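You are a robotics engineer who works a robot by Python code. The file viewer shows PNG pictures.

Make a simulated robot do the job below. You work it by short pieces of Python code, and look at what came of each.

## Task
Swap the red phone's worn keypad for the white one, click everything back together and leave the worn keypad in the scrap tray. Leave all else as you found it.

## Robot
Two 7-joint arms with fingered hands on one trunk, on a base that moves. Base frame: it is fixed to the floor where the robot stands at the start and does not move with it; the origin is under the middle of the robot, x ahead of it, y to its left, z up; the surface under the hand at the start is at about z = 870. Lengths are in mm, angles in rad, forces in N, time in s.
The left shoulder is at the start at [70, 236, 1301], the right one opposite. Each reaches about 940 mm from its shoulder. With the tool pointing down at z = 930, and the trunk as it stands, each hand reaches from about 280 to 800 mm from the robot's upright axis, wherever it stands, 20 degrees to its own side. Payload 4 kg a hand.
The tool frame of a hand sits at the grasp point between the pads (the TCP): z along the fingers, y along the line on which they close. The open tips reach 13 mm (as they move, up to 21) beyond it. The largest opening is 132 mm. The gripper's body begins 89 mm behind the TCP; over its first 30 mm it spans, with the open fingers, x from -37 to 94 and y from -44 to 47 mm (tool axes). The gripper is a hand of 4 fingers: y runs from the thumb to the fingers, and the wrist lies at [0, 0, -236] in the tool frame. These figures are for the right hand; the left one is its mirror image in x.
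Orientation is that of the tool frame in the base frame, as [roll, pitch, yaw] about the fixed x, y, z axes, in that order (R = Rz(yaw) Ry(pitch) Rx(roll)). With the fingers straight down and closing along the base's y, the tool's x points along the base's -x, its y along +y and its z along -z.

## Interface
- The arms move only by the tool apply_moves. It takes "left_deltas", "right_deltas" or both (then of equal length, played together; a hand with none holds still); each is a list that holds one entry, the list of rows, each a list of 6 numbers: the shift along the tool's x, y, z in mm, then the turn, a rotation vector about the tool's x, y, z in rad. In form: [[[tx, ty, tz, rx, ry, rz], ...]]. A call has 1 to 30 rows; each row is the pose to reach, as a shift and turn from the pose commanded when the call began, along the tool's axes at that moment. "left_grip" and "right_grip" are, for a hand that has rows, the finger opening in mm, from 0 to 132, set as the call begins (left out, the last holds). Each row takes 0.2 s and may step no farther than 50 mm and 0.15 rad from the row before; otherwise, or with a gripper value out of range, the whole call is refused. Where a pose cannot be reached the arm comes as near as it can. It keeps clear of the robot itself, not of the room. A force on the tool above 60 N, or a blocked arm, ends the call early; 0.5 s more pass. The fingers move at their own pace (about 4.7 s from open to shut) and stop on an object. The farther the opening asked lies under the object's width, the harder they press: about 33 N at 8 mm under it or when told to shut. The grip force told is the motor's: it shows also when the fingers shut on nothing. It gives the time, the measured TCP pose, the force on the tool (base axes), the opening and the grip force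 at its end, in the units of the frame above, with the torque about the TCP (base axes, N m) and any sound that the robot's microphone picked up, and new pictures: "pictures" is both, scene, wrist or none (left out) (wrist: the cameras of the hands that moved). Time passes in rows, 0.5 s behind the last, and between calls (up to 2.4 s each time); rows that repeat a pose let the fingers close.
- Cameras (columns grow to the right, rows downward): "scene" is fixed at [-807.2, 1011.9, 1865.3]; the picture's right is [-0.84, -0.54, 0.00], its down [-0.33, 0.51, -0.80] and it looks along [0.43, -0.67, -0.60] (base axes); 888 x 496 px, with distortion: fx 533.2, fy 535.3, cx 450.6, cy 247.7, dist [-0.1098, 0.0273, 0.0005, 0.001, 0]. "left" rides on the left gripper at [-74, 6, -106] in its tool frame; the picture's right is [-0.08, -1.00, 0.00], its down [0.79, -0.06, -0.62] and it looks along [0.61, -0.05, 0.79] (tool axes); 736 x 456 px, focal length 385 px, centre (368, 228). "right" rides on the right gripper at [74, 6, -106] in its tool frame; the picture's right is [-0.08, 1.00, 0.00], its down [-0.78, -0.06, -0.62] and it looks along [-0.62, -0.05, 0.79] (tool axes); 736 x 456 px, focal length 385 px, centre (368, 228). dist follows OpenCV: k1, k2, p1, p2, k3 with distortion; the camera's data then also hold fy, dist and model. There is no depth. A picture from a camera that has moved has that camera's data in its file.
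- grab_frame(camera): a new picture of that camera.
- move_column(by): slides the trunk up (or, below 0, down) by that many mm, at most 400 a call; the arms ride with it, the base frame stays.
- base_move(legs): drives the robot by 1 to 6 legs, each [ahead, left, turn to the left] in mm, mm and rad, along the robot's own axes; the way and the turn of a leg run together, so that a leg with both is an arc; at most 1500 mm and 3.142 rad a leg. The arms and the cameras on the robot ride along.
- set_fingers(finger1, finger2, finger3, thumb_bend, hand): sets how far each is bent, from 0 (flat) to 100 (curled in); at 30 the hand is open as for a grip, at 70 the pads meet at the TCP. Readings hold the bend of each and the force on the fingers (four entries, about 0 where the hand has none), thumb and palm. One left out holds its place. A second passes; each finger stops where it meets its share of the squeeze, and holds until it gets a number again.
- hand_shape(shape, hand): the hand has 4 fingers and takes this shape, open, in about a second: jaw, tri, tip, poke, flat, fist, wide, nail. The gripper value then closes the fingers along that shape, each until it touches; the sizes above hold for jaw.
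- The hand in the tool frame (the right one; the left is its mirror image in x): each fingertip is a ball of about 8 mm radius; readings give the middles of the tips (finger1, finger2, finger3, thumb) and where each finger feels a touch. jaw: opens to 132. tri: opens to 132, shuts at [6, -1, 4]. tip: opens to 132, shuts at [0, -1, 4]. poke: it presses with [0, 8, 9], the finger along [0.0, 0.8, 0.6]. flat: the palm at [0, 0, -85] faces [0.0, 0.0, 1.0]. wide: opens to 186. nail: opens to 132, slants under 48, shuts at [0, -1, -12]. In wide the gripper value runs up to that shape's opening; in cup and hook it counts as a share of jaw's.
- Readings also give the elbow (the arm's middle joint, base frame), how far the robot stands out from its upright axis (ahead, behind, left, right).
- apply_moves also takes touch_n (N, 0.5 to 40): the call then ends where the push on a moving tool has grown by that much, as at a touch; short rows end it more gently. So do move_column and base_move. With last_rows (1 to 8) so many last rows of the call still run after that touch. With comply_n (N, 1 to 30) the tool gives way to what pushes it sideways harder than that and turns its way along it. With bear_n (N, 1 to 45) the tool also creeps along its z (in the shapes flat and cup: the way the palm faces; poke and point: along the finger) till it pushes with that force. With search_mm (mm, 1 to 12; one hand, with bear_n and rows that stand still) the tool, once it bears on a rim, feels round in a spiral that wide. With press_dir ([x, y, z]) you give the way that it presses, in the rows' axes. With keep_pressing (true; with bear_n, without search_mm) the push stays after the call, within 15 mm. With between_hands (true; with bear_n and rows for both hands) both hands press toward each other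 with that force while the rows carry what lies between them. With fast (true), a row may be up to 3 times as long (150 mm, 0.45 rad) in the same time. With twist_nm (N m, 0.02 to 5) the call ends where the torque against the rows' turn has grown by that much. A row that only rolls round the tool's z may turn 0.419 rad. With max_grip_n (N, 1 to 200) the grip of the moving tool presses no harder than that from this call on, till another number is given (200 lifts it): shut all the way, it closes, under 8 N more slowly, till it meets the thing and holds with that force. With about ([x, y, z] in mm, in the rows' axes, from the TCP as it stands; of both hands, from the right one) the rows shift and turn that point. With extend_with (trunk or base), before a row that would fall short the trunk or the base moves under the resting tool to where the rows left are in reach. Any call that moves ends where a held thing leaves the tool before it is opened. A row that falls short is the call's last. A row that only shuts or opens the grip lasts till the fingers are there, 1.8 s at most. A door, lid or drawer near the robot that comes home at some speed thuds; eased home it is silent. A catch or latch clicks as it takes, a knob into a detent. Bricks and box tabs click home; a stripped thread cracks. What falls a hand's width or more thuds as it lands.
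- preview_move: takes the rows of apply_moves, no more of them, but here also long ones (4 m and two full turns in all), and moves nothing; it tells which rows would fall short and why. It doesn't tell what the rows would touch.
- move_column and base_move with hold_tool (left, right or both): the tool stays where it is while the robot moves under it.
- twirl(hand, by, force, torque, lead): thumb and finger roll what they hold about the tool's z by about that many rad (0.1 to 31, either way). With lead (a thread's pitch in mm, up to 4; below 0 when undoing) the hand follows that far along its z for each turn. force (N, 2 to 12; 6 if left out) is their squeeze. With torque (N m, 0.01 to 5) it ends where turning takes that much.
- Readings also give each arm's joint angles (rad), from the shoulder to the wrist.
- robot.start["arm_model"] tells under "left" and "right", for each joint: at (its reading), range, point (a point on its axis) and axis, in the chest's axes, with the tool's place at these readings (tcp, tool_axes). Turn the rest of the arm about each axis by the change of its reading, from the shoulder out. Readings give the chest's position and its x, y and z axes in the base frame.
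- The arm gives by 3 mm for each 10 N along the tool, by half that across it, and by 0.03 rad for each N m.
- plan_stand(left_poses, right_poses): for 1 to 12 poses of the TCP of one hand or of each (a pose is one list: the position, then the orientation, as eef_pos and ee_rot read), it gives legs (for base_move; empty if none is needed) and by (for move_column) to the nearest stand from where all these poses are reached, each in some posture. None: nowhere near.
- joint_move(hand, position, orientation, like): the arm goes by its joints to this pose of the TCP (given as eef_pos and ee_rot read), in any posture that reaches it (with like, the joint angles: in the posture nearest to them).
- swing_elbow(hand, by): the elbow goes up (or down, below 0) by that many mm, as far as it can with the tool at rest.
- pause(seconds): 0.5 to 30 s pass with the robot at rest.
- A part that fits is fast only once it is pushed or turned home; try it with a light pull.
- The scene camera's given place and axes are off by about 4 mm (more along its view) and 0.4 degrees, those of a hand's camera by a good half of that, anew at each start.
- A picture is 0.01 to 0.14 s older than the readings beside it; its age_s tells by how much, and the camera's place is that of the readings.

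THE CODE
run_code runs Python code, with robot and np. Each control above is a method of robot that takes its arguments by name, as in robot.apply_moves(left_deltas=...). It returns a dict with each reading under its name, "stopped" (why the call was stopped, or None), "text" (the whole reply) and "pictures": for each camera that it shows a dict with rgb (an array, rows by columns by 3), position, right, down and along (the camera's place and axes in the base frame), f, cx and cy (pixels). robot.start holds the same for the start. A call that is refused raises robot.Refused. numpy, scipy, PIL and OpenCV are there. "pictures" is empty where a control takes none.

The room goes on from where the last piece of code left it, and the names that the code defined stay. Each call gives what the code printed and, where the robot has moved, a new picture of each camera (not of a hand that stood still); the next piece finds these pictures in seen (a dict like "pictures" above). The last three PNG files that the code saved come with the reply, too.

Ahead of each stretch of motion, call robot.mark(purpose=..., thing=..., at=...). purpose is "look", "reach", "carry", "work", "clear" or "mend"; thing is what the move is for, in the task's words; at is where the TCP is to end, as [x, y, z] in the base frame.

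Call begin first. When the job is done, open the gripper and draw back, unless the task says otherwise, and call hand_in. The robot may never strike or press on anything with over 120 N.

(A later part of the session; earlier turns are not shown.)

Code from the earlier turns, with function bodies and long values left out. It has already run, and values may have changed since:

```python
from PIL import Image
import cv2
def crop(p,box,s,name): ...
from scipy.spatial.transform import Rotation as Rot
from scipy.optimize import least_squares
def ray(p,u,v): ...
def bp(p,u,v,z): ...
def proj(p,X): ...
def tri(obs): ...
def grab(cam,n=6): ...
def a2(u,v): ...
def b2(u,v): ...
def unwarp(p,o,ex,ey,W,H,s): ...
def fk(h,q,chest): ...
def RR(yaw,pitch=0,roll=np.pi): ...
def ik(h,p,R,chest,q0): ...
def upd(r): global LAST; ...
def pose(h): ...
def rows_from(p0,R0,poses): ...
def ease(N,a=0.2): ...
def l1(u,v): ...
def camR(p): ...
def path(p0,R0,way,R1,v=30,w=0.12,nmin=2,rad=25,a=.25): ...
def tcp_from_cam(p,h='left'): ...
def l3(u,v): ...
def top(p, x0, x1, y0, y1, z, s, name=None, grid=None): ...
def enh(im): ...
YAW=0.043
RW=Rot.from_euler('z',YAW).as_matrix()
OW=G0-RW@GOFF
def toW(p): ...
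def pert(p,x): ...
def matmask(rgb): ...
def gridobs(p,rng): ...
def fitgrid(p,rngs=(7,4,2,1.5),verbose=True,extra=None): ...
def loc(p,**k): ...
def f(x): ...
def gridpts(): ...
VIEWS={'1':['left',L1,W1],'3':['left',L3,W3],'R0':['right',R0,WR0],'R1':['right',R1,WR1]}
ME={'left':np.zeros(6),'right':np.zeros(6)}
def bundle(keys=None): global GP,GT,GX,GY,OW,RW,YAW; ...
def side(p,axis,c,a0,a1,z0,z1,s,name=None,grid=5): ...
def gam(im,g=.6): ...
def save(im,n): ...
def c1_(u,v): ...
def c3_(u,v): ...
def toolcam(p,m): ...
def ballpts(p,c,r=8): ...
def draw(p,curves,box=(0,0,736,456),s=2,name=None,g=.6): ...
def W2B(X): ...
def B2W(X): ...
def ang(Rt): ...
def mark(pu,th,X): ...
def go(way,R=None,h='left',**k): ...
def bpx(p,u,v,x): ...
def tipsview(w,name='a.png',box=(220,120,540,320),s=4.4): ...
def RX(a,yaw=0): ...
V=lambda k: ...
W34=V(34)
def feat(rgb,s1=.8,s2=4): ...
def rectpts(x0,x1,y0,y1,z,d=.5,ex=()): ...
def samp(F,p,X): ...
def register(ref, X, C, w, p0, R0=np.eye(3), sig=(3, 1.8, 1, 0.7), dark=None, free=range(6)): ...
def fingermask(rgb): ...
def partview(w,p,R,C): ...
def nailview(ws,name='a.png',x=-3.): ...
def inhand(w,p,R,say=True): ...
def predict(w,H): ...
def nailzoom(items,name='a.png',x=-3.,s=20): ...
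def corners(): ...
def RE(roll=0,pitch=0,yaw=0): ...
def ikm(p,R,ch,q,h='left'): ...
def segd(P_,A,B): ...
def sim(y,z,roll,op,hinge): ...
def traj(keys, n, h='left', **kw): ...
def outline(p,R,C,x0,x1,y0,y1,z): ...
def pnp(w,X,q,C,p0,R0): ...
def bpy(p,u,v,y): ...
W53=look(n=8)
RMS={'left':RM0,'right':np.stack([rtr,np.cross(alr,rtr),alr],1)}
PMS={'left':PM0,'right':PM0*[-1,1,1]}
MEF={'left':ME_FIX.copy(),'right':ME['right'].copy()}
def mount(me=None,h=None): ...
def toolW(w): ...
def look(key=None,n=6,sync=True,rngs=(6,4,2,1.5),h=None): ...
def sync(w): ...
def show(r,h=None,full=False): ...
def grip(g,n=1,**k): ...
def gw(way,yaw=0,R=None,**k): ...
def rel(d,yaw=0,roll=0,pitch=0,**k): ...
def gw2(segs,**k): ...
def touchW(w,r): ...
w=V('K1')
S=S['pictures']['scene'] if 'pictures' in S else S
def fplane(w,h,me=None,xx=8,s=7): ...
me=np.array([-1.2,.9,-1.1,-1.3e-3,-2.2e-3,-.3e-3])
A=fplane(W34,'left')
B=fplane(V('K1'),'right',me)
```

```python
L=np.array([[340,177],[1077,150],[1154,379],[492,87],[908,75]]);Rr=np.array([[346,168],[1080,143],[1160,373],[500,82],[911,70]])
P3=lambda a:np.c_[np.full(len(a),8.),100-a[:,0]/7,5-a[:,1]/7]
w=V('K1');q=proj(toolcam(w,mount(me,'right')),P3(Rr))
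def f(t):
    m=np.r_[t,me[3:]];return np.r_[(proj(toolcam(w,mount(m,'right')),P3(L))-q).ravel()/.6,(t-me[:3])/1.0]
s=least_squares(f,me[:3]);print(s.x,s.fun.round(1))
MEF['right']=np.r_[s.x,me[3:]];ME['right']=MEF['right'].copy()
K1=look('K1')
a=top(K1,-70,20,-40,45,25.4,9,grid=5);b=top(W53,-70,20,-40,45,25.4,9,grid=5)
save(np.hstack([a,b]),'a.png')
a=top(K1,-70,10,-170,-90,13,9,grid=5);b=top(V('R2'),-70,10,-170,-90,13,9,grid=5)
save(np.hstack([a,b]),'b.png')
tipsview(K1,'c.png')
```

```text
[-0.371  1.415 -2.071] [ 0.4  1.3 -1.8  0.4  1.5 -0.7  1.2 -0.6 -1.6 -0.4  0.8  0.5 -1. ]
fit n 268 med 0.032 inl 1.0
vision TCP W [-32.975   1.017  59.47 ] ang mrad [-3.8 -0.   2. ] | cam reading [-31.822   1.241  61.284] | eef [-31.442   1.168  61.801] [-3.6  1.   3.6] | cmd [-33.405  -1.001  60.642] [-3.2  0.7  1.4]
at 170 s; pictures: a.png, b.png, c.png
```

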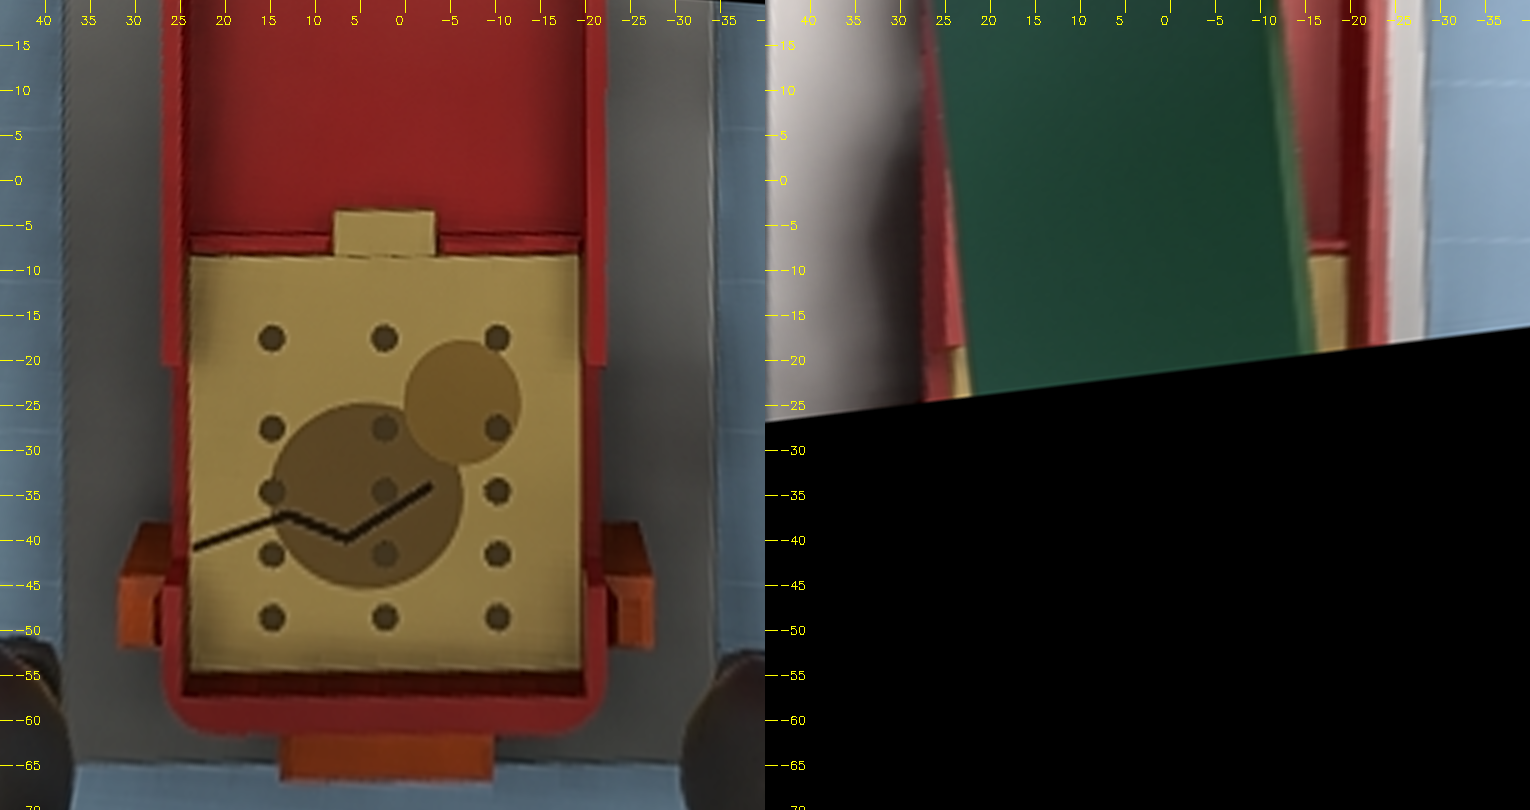

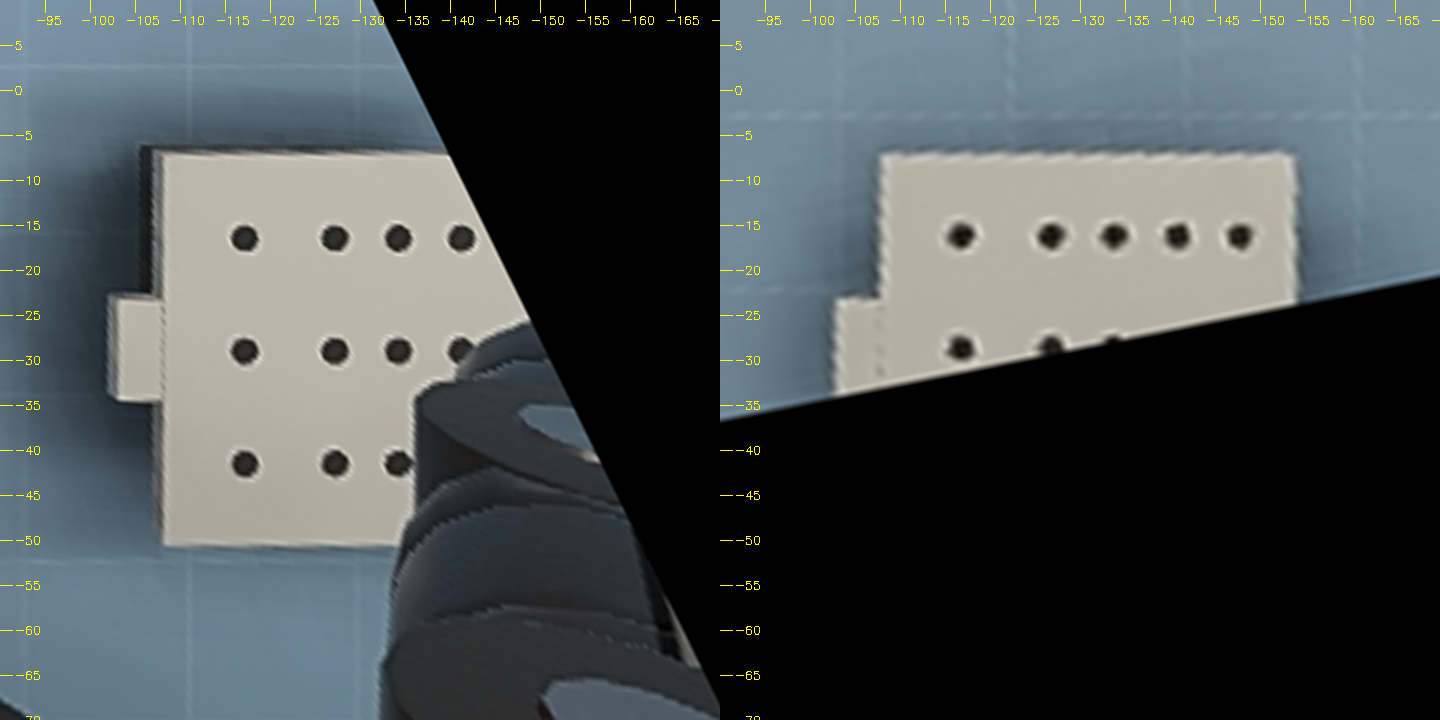

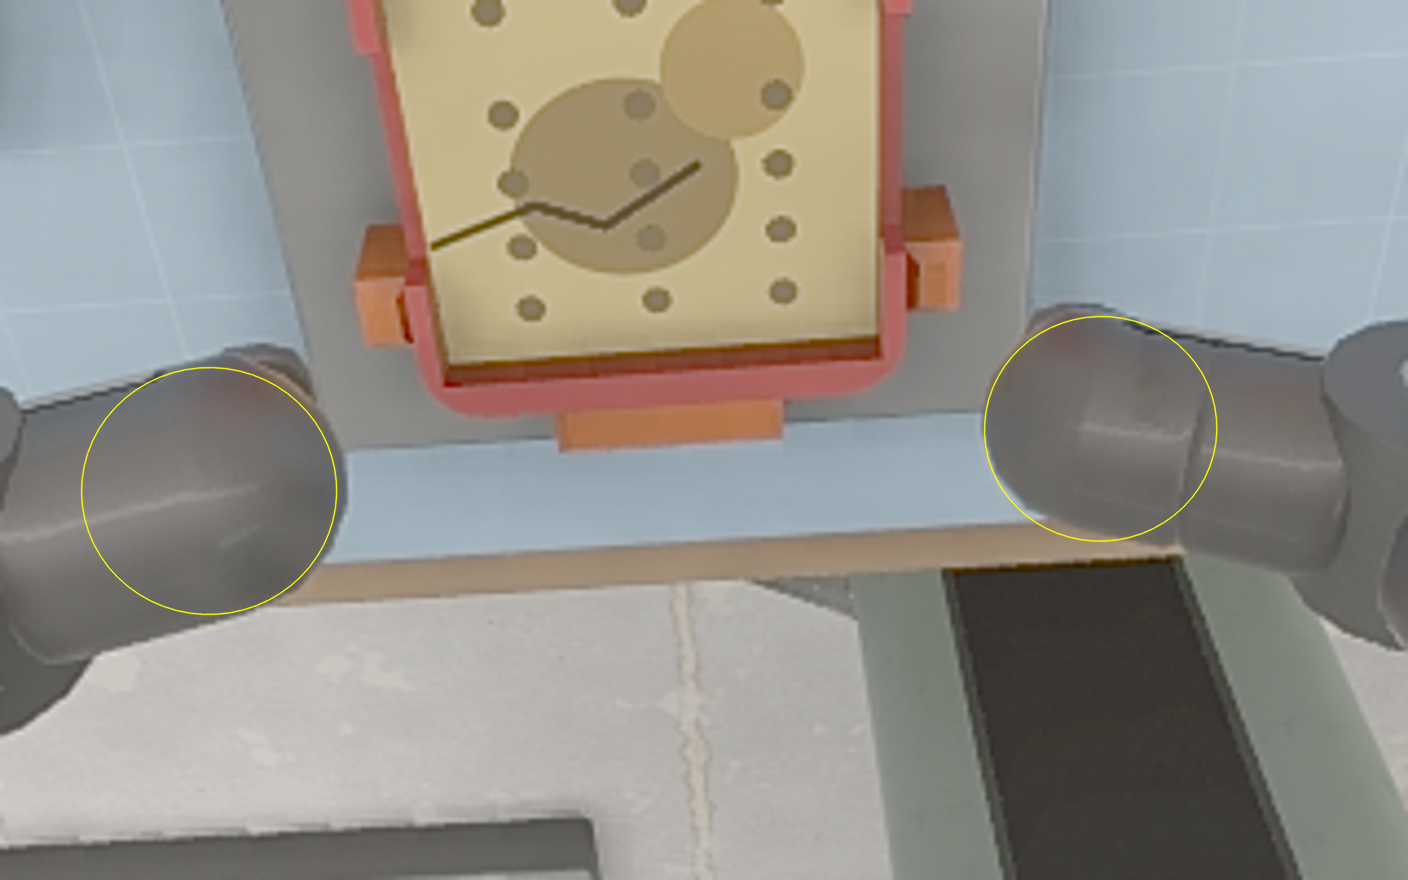

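```python
mark('reach','worn keypad',[-31.3,2.3,20.3])
gw([-31.8,2.3,27.5],grip=39,v=8,hold=1)
K2=look('K2')
def nailzoomR(items,name='a.png',x=3.,s=20): nailzoom(items,name,x,s)
nailview([K1,K2],'a.png',x=3.)
tipsview(K2,'b.png')
```

```text
clock=171.3; stopped=None; wrist_force=[0.3, 0.8, -1.0]; torque=[-0.02, 0.01, 0.01]; grip_width=39.3; grasp_force=0.2; finger forces=[0.1, 0.0, 0.0, 0.1, 0.0, 0.0]; fingertips=[[22.6, 99.9, -10.1], [-0.1, 27.4, -11.6], [-23.5, 99.4, -10.4], [-0.5, -28.7, -12.3]] eefW [-31.165   0.654  28.501]
   other hand forces [4.7, 6.7, 5.7, 0.1, 17.3, 0.1]
   cmd [623.589 179.114 905.099]
fit n 185 med 0.038 inl 0.99
vision TCP W [-31.625   1.438  26.81 ] ang mrad [ 2.5 -0.5  2.3] | cam reading [-31.014   2.679  27.908] | eef [-31.165   0.654  28.501] [2.6 1.  3.6] | cmd [-31.8   2.3  27.5] [ 0.  0. -0.]
at 171 s; pictures: scene, right, a.png, b.png
```

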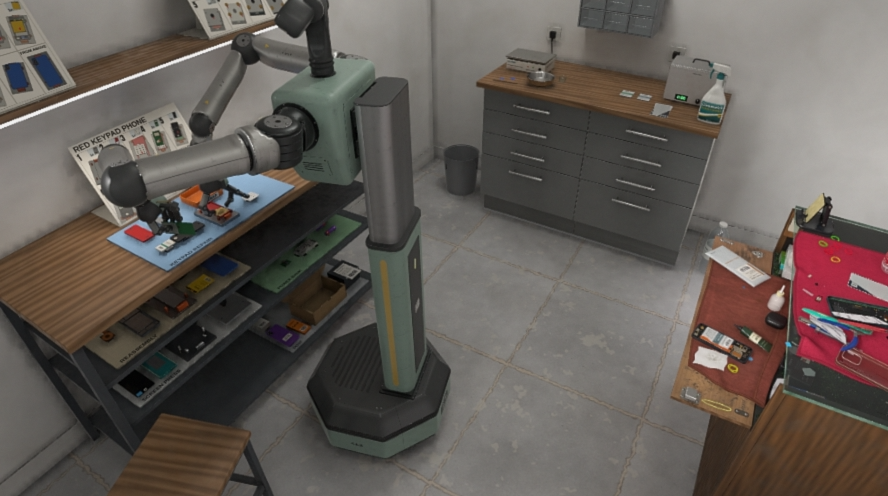

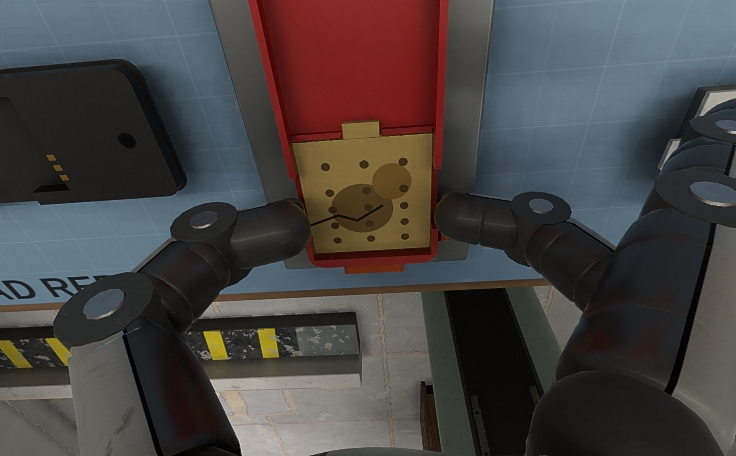

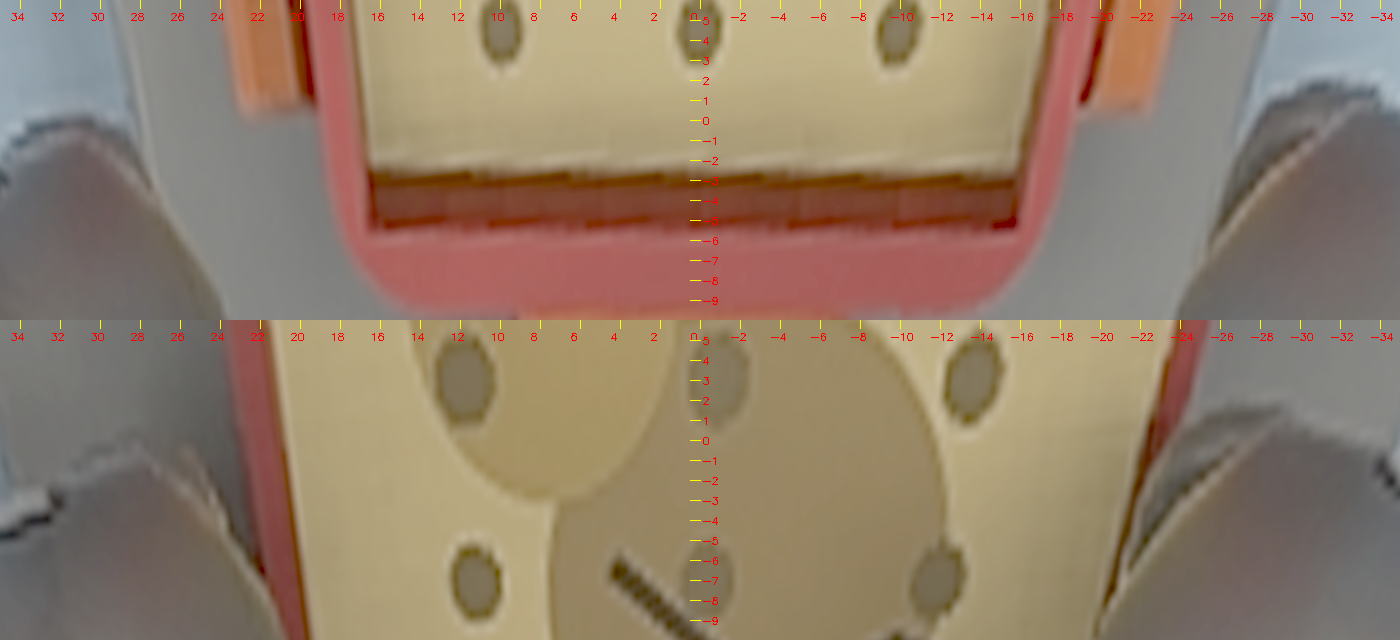

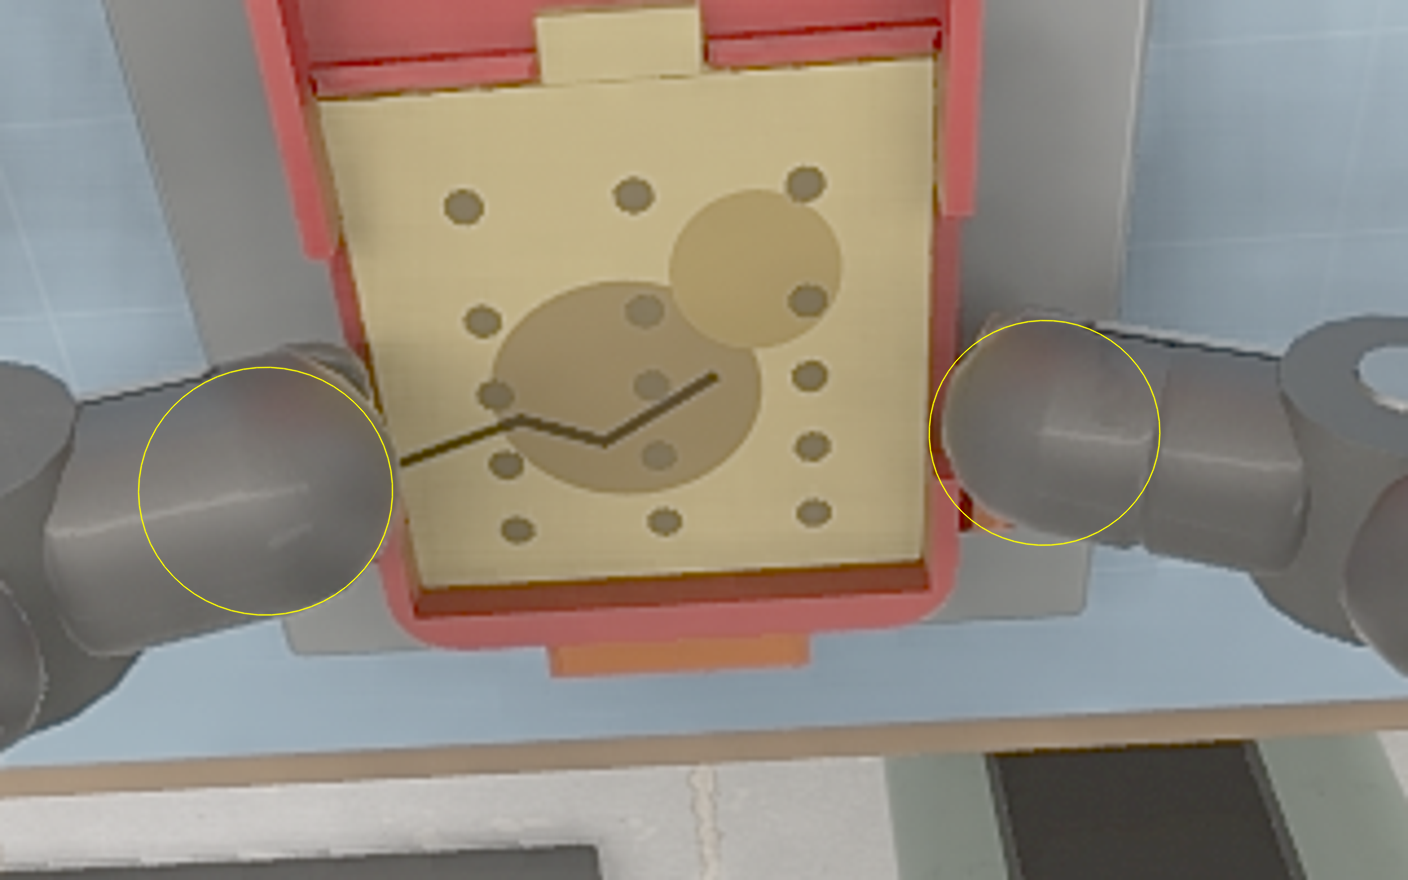

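```python
r=gw([[-31.6,2.6,24.5],[-31.6,2.6,19.0]],v=1.5,rad=2,touch_n=2.5)
K3=look('K3');touchW(K3,r)
nailview([K2,K3],'a.png',x=3.)
tipsview(K3,'b.png')
```

```text
clock=173.3; stopped=stopped in row 7 (right hand): the force on the tool changed by as much as was asked; the commanded pose now lies on the row's line, as far along as the tool got; wrist_force=[-0.4, 0.4, 0.2]; torque=[-0.02, 0.02, 0.04]; grip_width=39.3; grasp_force=0.1; finger forces=[0.0, 0.4, 0.1, 0.1, 0.0, 0.0]; fingertips=[[22.6, 99.9, -10.1], [-0.1, 27.4, -11.6], [-23.5, 99.4, -10.4], [-0.5, -28.7, -12.3]]; touch=[None, [1.1, 22.3, -3.2], None, None] eefW [-30.085   4.508  21.301]
   EXTRA {'stopped in row 7 (right hand)': "the force on the tool changed by as much as was asked; the commanded pose now lies on the row's line, as far along as the tool got"}
   other hand forces [4.8, 6.7, 5.6, 0.0, 17.2, 0.0]
   cmd [625.2 181.4 898.9]
fit n 167 med 0.045 inl 0.99
vision TCP W [-32.106   3.64   20.37 ] ang mrad [ 1.6 -0.3  2.2] | cam reading [-31.333   3.531  21.438] | eef [-30.085   4.508  21.301] [2.6 1.  3.6] | cmd [-30.085   4.508  21.301] [2.6 1.  3.6]
touch W [None, array([-30.957, -18.662,  23.534]), None, None]
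at 173 s; pictures: scene, right, a.png, b.png
```

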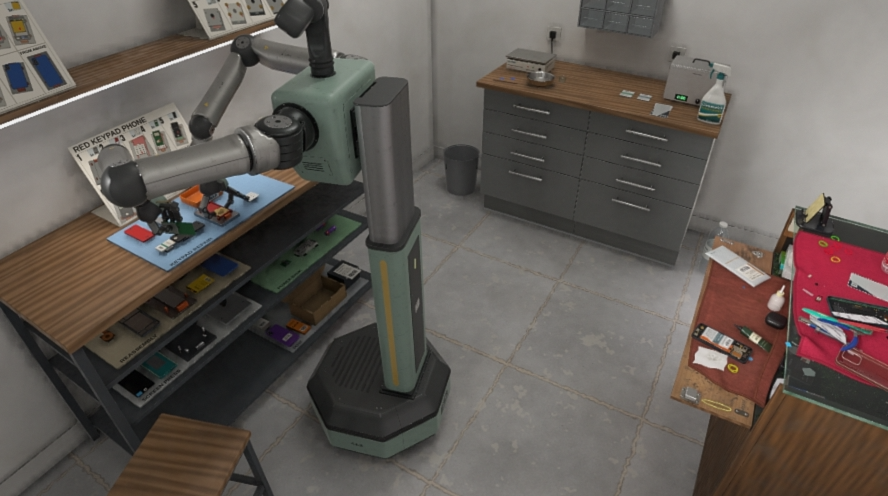

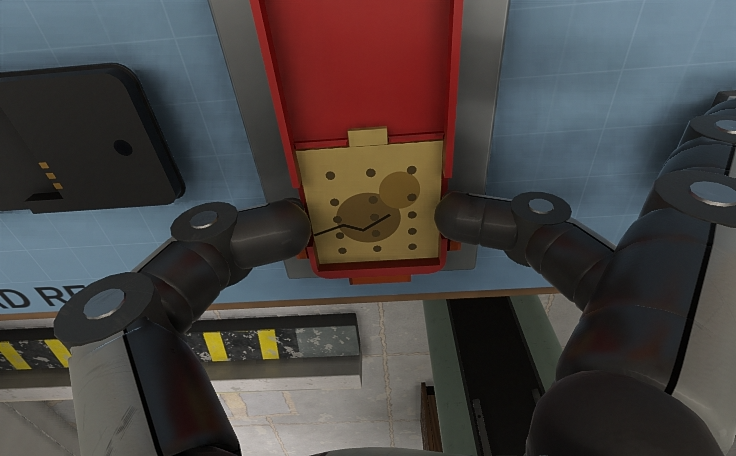

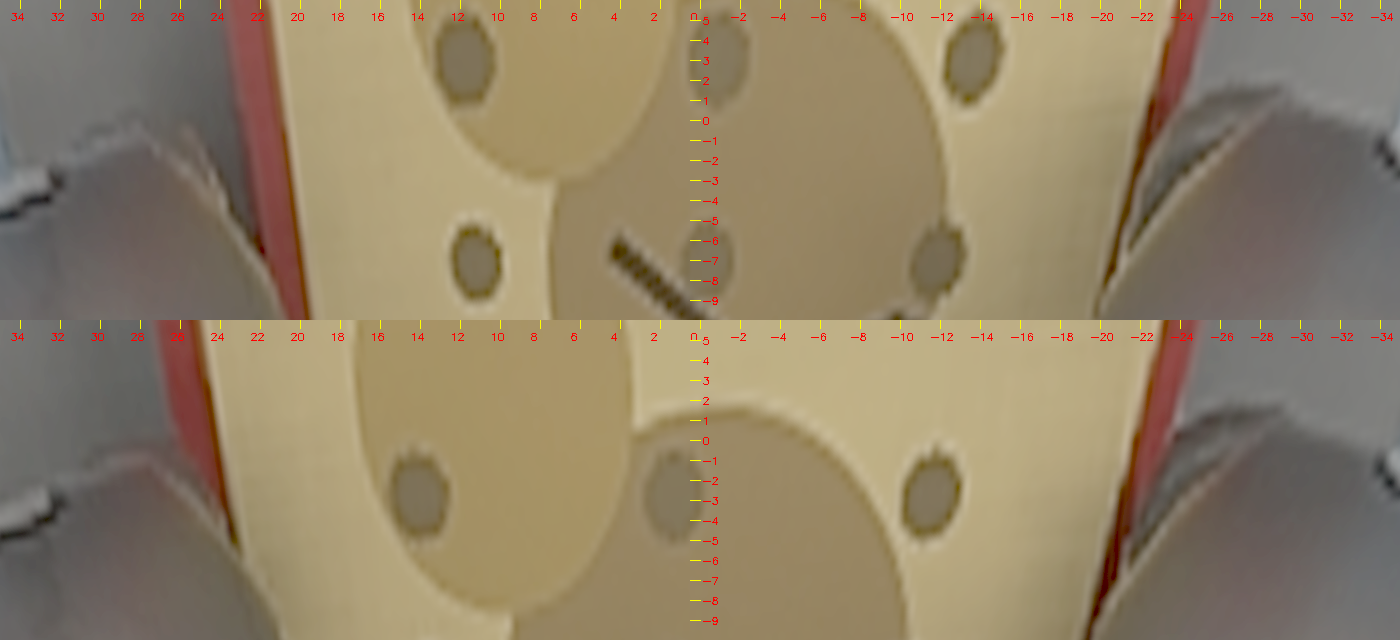

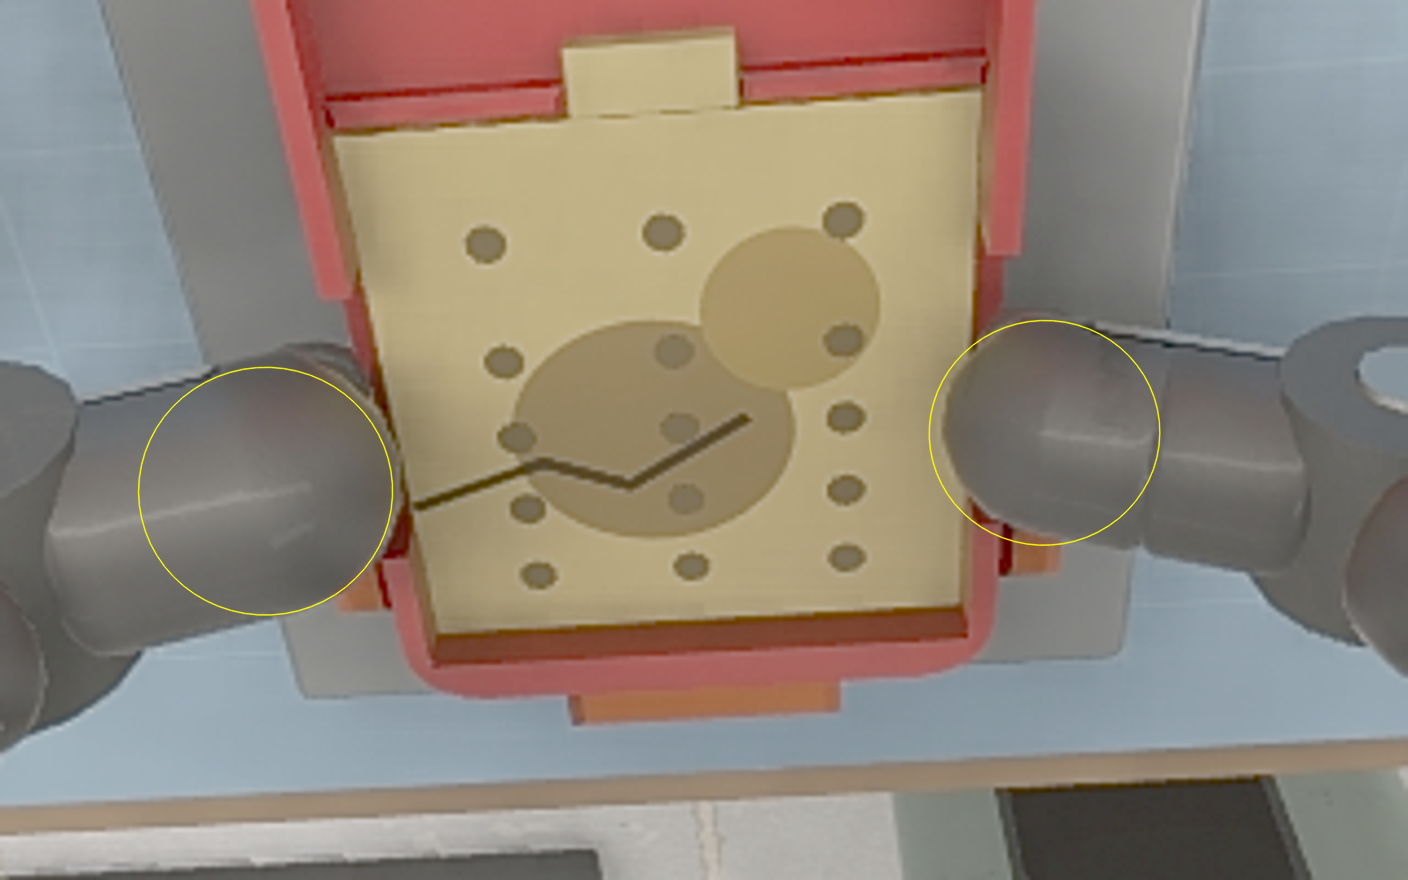

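```python
r=rel([0,-.5,-.2],grip=28,max_grip_n=5,nmin=2,hold=5)
K4=look('K4');touchW(K4,r)
nailview([K3,K4],'a.png',x=3.)
tipsview(K4,'b.png')
```

```text
clock=175.5; stopped=None; wrist_force=[0.6, -0.4, 2.6]; mean force=[0.91, 0.22, 2.63]; torque=[0.01, 0.02, 0.01]; grip_width=36.2; grasp_force=4.9; finger forces=[0.0, 4.4, 0.1, 0.0, 4.7, 0.0]; fingertips=[[22.8, 86.1, -1.1], [-0.3, 26.1, -10.8], [-22.8, 86.2, -1.0], [0.5, -27.7, -12.5]]; touch=[None, [1.1, 22.4, -3.5], None, [-1.3, -21.9, -3.5]] eefW [-31.381   2.466  20.301]
   other hand forces [4.8, 6.7, 5.6, 0.0, 17.3, 0.0]
   cmd [623.245 179.94  897.769]
fit n 162 med 0.034 inl 1.0
vision TCP W [-32.111   2.871  20.365] ang mrad [ 2.9 -0.9  2. ] | cam reading [-32.24    4.833  22.06 ] | eef [-31.381   2.466  20.301] [2.6 1.  3.6] | cmd [-32.106   3.14   20.17 ] [ 1.6 -0.3  2.2]
touch W [None, array([-30.968, -19.536,  23.802]), None, array([-33.458,  24.759,  23.926])]
at 176 s; pictures: scene, right, a.png, b.png
```

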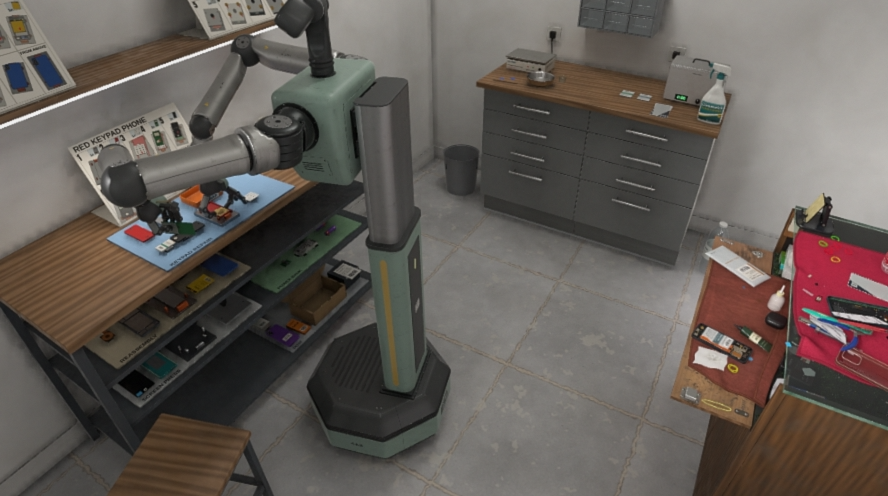

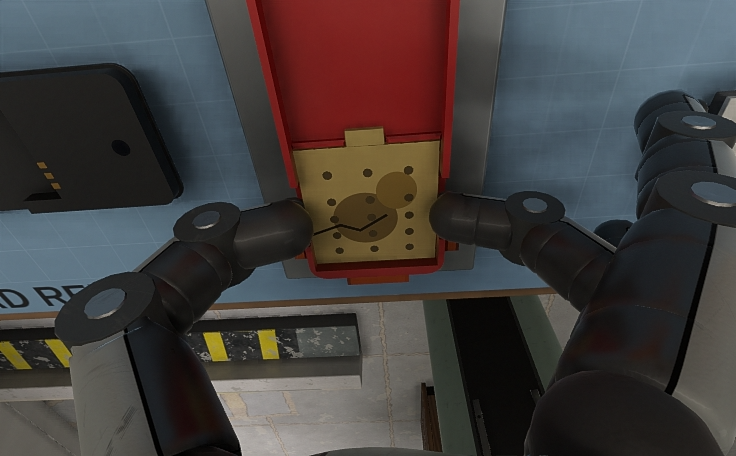

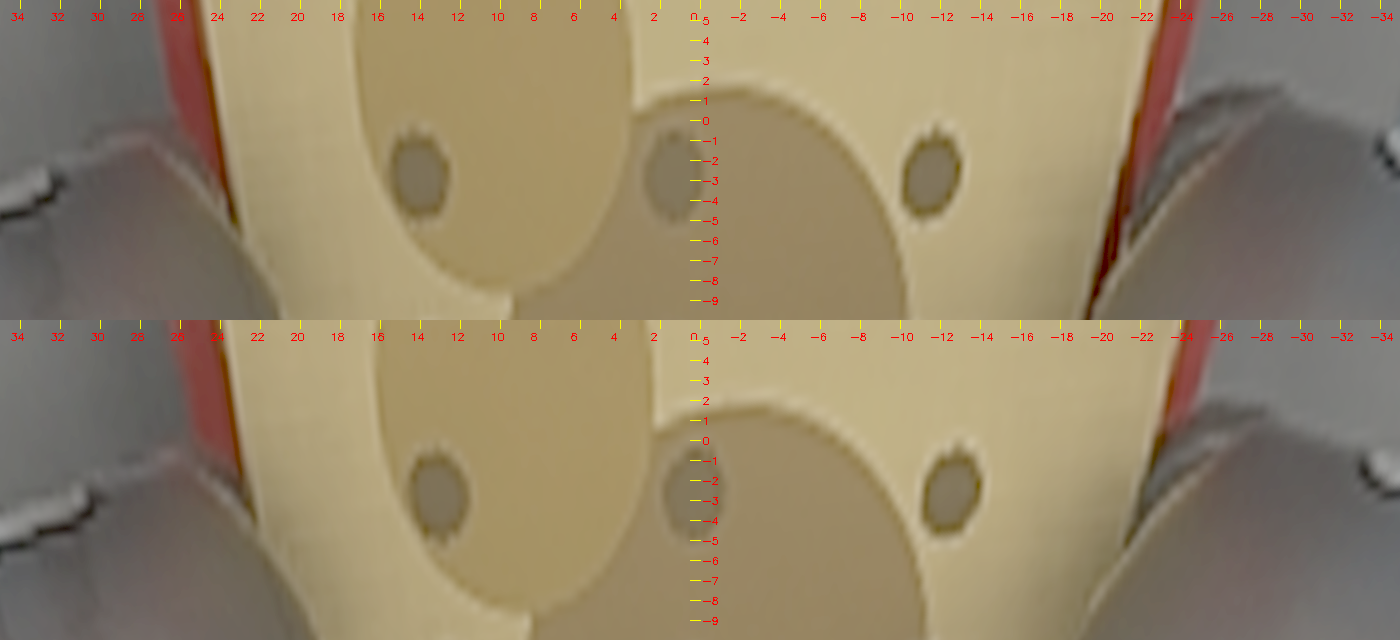

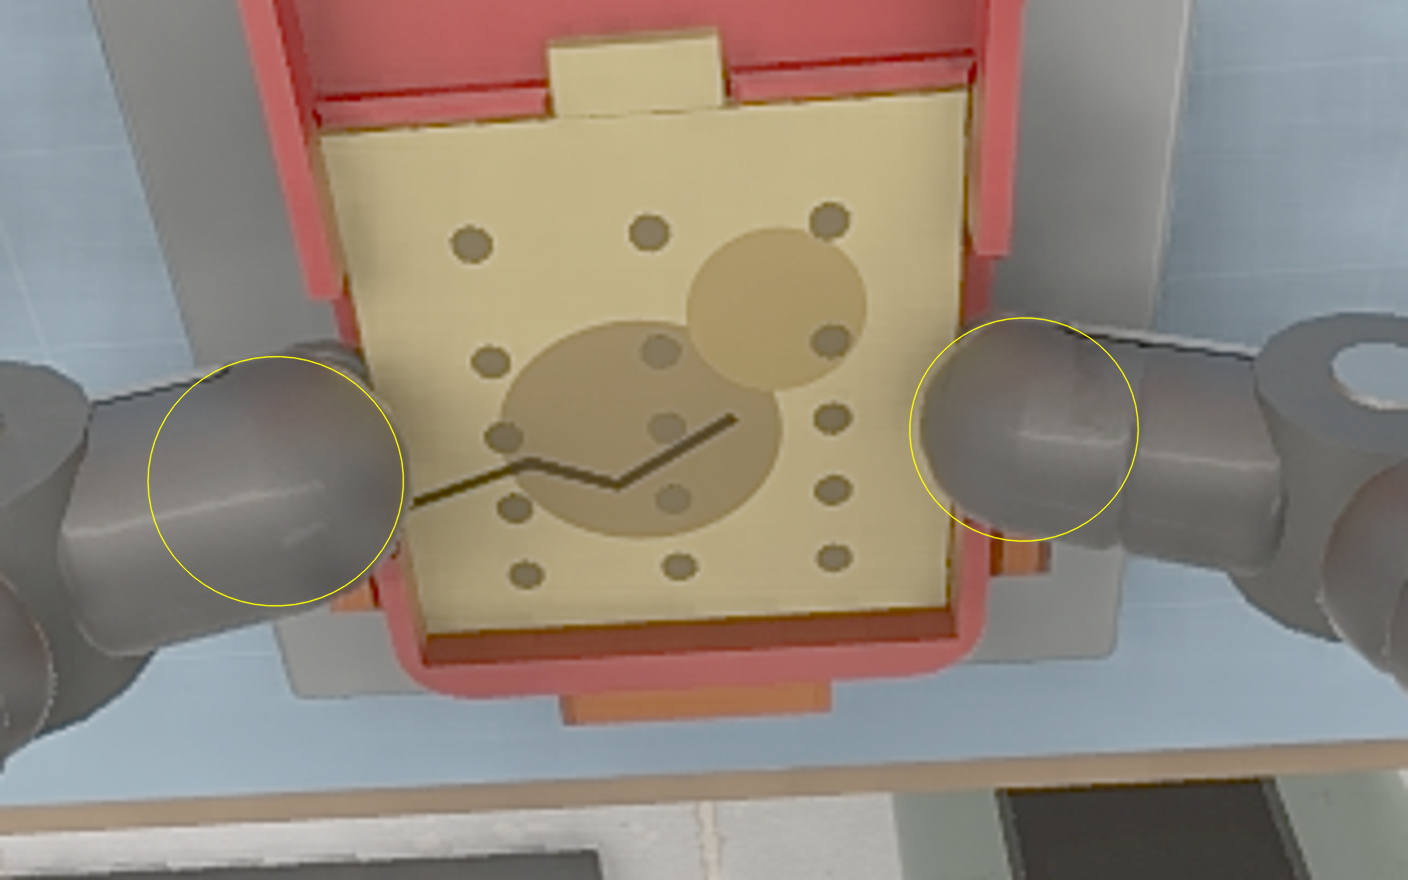

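```python
mark('carry','worn keypad',[135,-50,12])
r=rel([[0,0,8],[0,0,22]],v=2.5,hold=0)
K5=look('K5');touchW(K5,r)
DOTS=np.array([[x,y,25.4] for x in(-17.6,-27.6,-34.6,-41.6,-48.6) for y in(14.7,2.2,-10.3)]);CK=np.array([-31.5,2.2,25.4])
def dots(w,p,R,rad=2.6,it=2):
    for _ in range(it):
        pv=partview(w,p,R,CK);X=[];q=[]
        for d in DOTS:
            im=top(pv,d[0]-rad,d[0]+rad,d[1]-rad,d[1]+rad,d[2],10).astype(float).sum(2)
            n=im.shape[0];t=np.zeros((36,36),np.float32)+1;cv2.circle(t,(17*16+8,17*16+8),15*16,0,-1,cv2.LINE_AA,4)
            m=cv2.matchTemplate(im.astype(np.float32),cv2.GaussianBlur(t,(0,0),1.5),cv2.TM_CCOEFF_NORMED);_,mx,_,(u,v)=cv2.minMaxLoc(m)
            if mx<.8 or u in(0,m.shape[1]-1) or v in(0,m.shape[0]-1): continue
            du=.5*(m[v,u-1]-m[v,u+1])/(m[v,u-1]-2*m[v,u]+m[v,u+1]);dv=.5*(m[v-1,u]-m[v+1,u])/(m[v-1,u]-2*m[v,u]+m[v+1,u])
            Y=np.array([d[0]+rad-(v+dv+18)/10,d[1]+rad-(u+du+18)/10,d[2]]);X.append(d);q.append(proj(pv,Y[None])[0])
        X=np.array(X);q=np.array(q)
        s=least_squares(lambda x:(proj(w,(X-CK)@(Rot.from_rotvec(x[3:]).as_matrix()@R).T+p+x[:3])-q).ravel(),np.zeros(6),loss='soft_l1',f_scale=.2,x_scale=[1,1,1,.02,.02,.02])
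        p=p+s.x[:3];R=Rot.from_rotvec(s.x[3:]).as_matrix()@R
    print('dots',len(X),p,(Rot.from_matrix(R).as_euler('xyz')*1e3).round(1),s.fun.std().round(2));return p,R
for w in(K1,K2,K3,K4): pk,Rk=dots(w,CK,np.eye(3))
HK=inhand(K4,pk,Rk)
tipsview(K5,'b.png')
pk,Rk=dots(K5,*predict(K5,HK));HK=inhand(K5,pk,Rk)
```

```text
clock=178.2; stopped=None; wrist_force=[-0.3, 0.2, -0.7]; torque=[-0.03, 0.0, 0.03]; grip_width=35.9; grasp_force=5.0; finger forces=[0.0, 3.9, 0.0, 0.0, 3.7, 0.0]; fingertips=[[23.4, 82.5, 0.7], [-0.3, 26.1, -10.8], [-22.8, 81.5, 1.5], [0.5, -27.7, -12.5]]; touch=[None, [0.7, 21.3, -3.5], None, [-1.3, -22.5, -3.0]] eefW [-31.353   3.066  43.001]
   other hand forces [4.8, 6.7, 5.7, 0.1, 17.3, 0.0]
   cmd [623.253 179.671 919.963]
fit n 211 med 0.033 inl 1.0
vision TCP W [-32.078   3.027  41.368] ang mrad [ 2.5 -0.5  2.4] | cam reading [-31.343   3.418  41.971] | eef [-31.353   3.066  43.001] [2.6 1.  3.6] | cmd [-32.111   2.871  42.365] [ 2.9 -0.9  2. ]
touch W [None, array([-31.329, -18.28 ,  44.815]), None, array([-33.432,  25.516,  44.424])]
dots 13 [-31.324   2.226  25.773] [ 0.4 -2.5  1.8] 0.04
dots 14 [-31.354   2.196  25.727] [ 0.2 -1.6  1.9] 0.08
dots 14 [-31.36    2.195  25.716] [ 1.1 -1.4  1.9] 0.08
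dots 14 [-31.281   2.397  25.761] [ 0.5 -3.8  0.3] 0.07
   in hand [ 0.834  0.461 -5.396] [-2.4 -2.9 -1.8]
dots 14 [-31.321   2.717  46.342] [ 0.4 -5.8  0.6] 0.07
   in hand [ 0.758  0.3   -4.974] [-2.1 -5.4 -1.8]
at 178 s; pictures: scene, right, b.png
```

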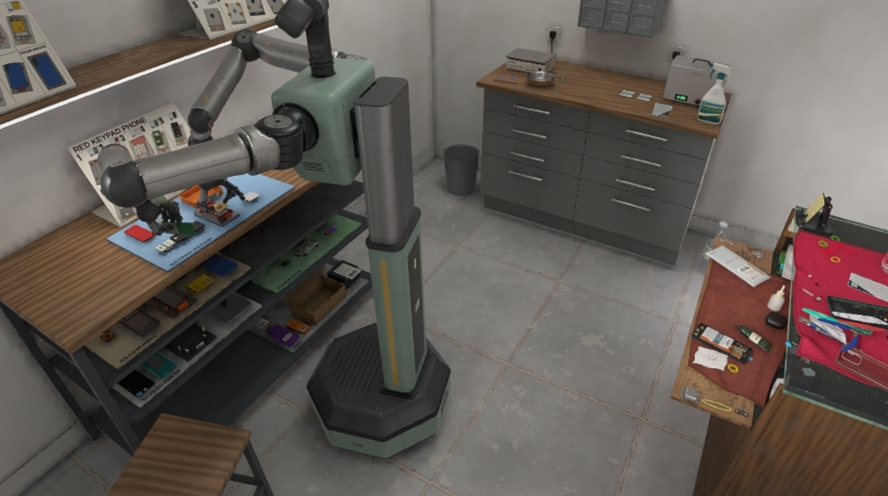

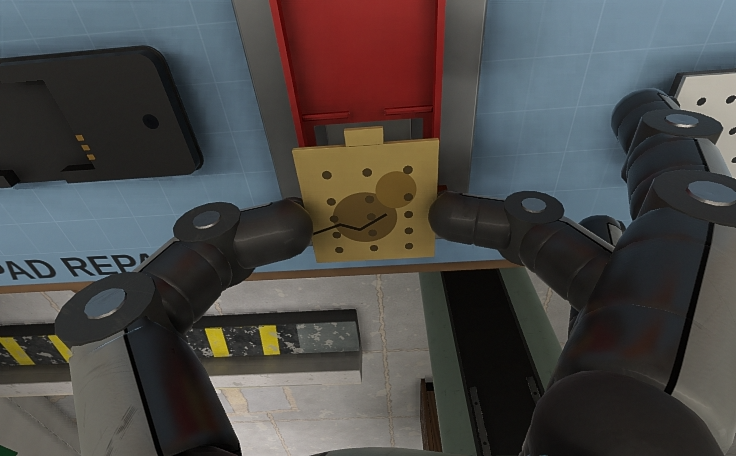

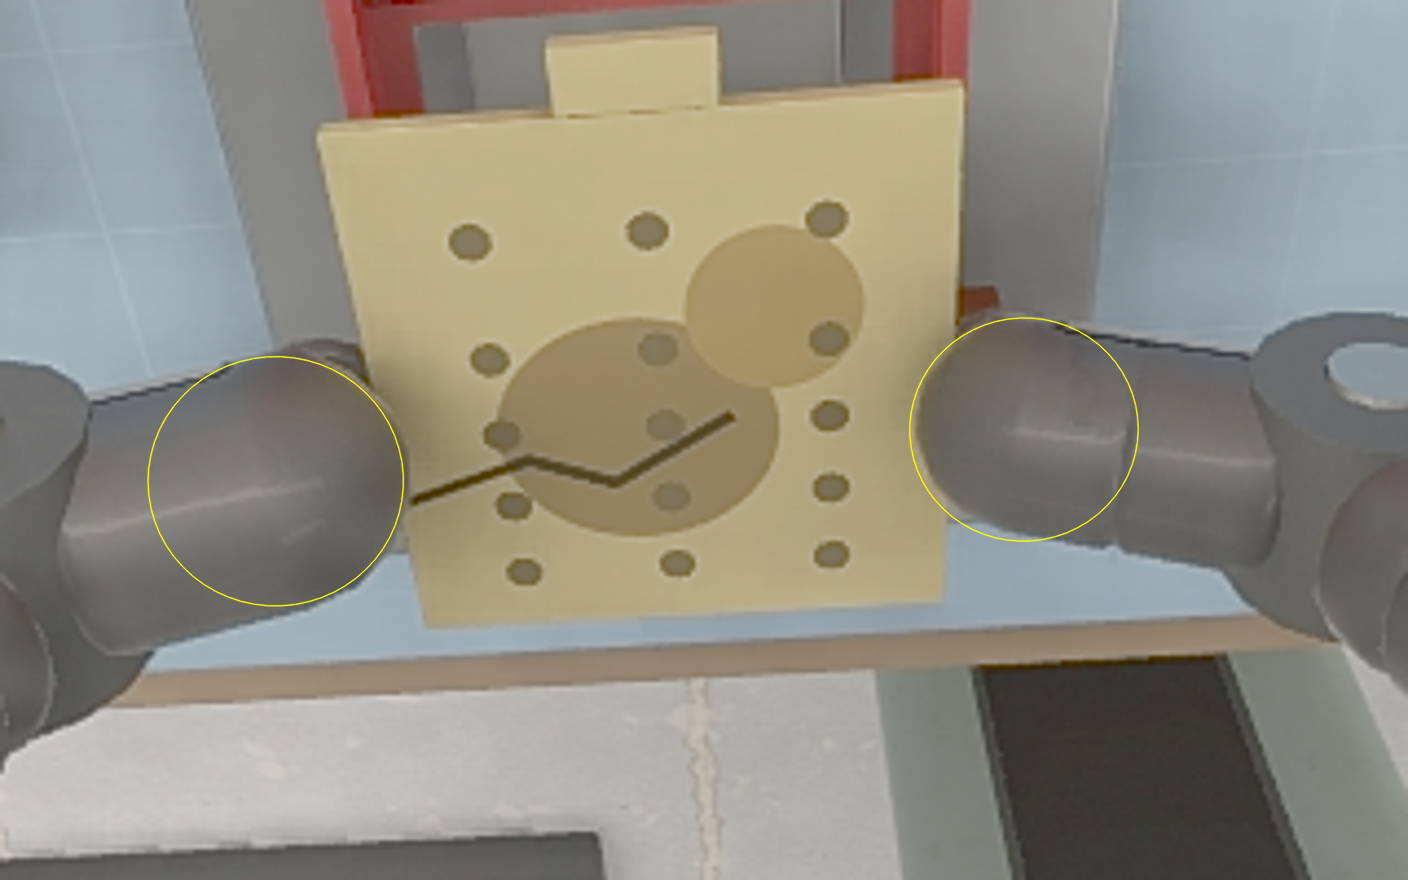

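```python
KSEAT=np.array([-31.35,2.3,25.73])
ims=[]
for k in ['1','3','R2','R0']:
    print(k,V(k)['position'])
    ims.append(top(V(k),40,330,-200,60,30,2.4,grid=20))
save(np.vstack([np.hstack(ims[:2]),np.hstack(ims[2:])]),'a.png')
L1=look('L1',h='left',sync=False)
save(np.array(Image.fromarray(gam(L1['rgb'],.7)).resize((1472,912),Image.BICUBIC)),'b.png')
save(np.array(Image.fromarray(gam(V('1')['rgb'],.7)).resize((1472,912),Image.BICUBIC)),'c.png')
```

```text
1 [129.75  261.019 446.367]
3 [-108.602   -6.836  217.217]
R2 [ -64.144 -185.372  366.936]
R0 [ -89.12  -321.673  367.223]
fit n 240 med 0.033 inl 1.0
vision TCP W [-69.735 208.594 101.853] ang mrad [-419.8   -1.9  323.9] | cam reading [-69.677 208.676 101.254] | eef [-68.828 209.227 102.001] [-419.6   -2.   323.6] | cmd [-69.36  207.555 101.988] [-419.    -1.9  323.8]
at 178 s; pictures: a.png, b.png, c.png
```

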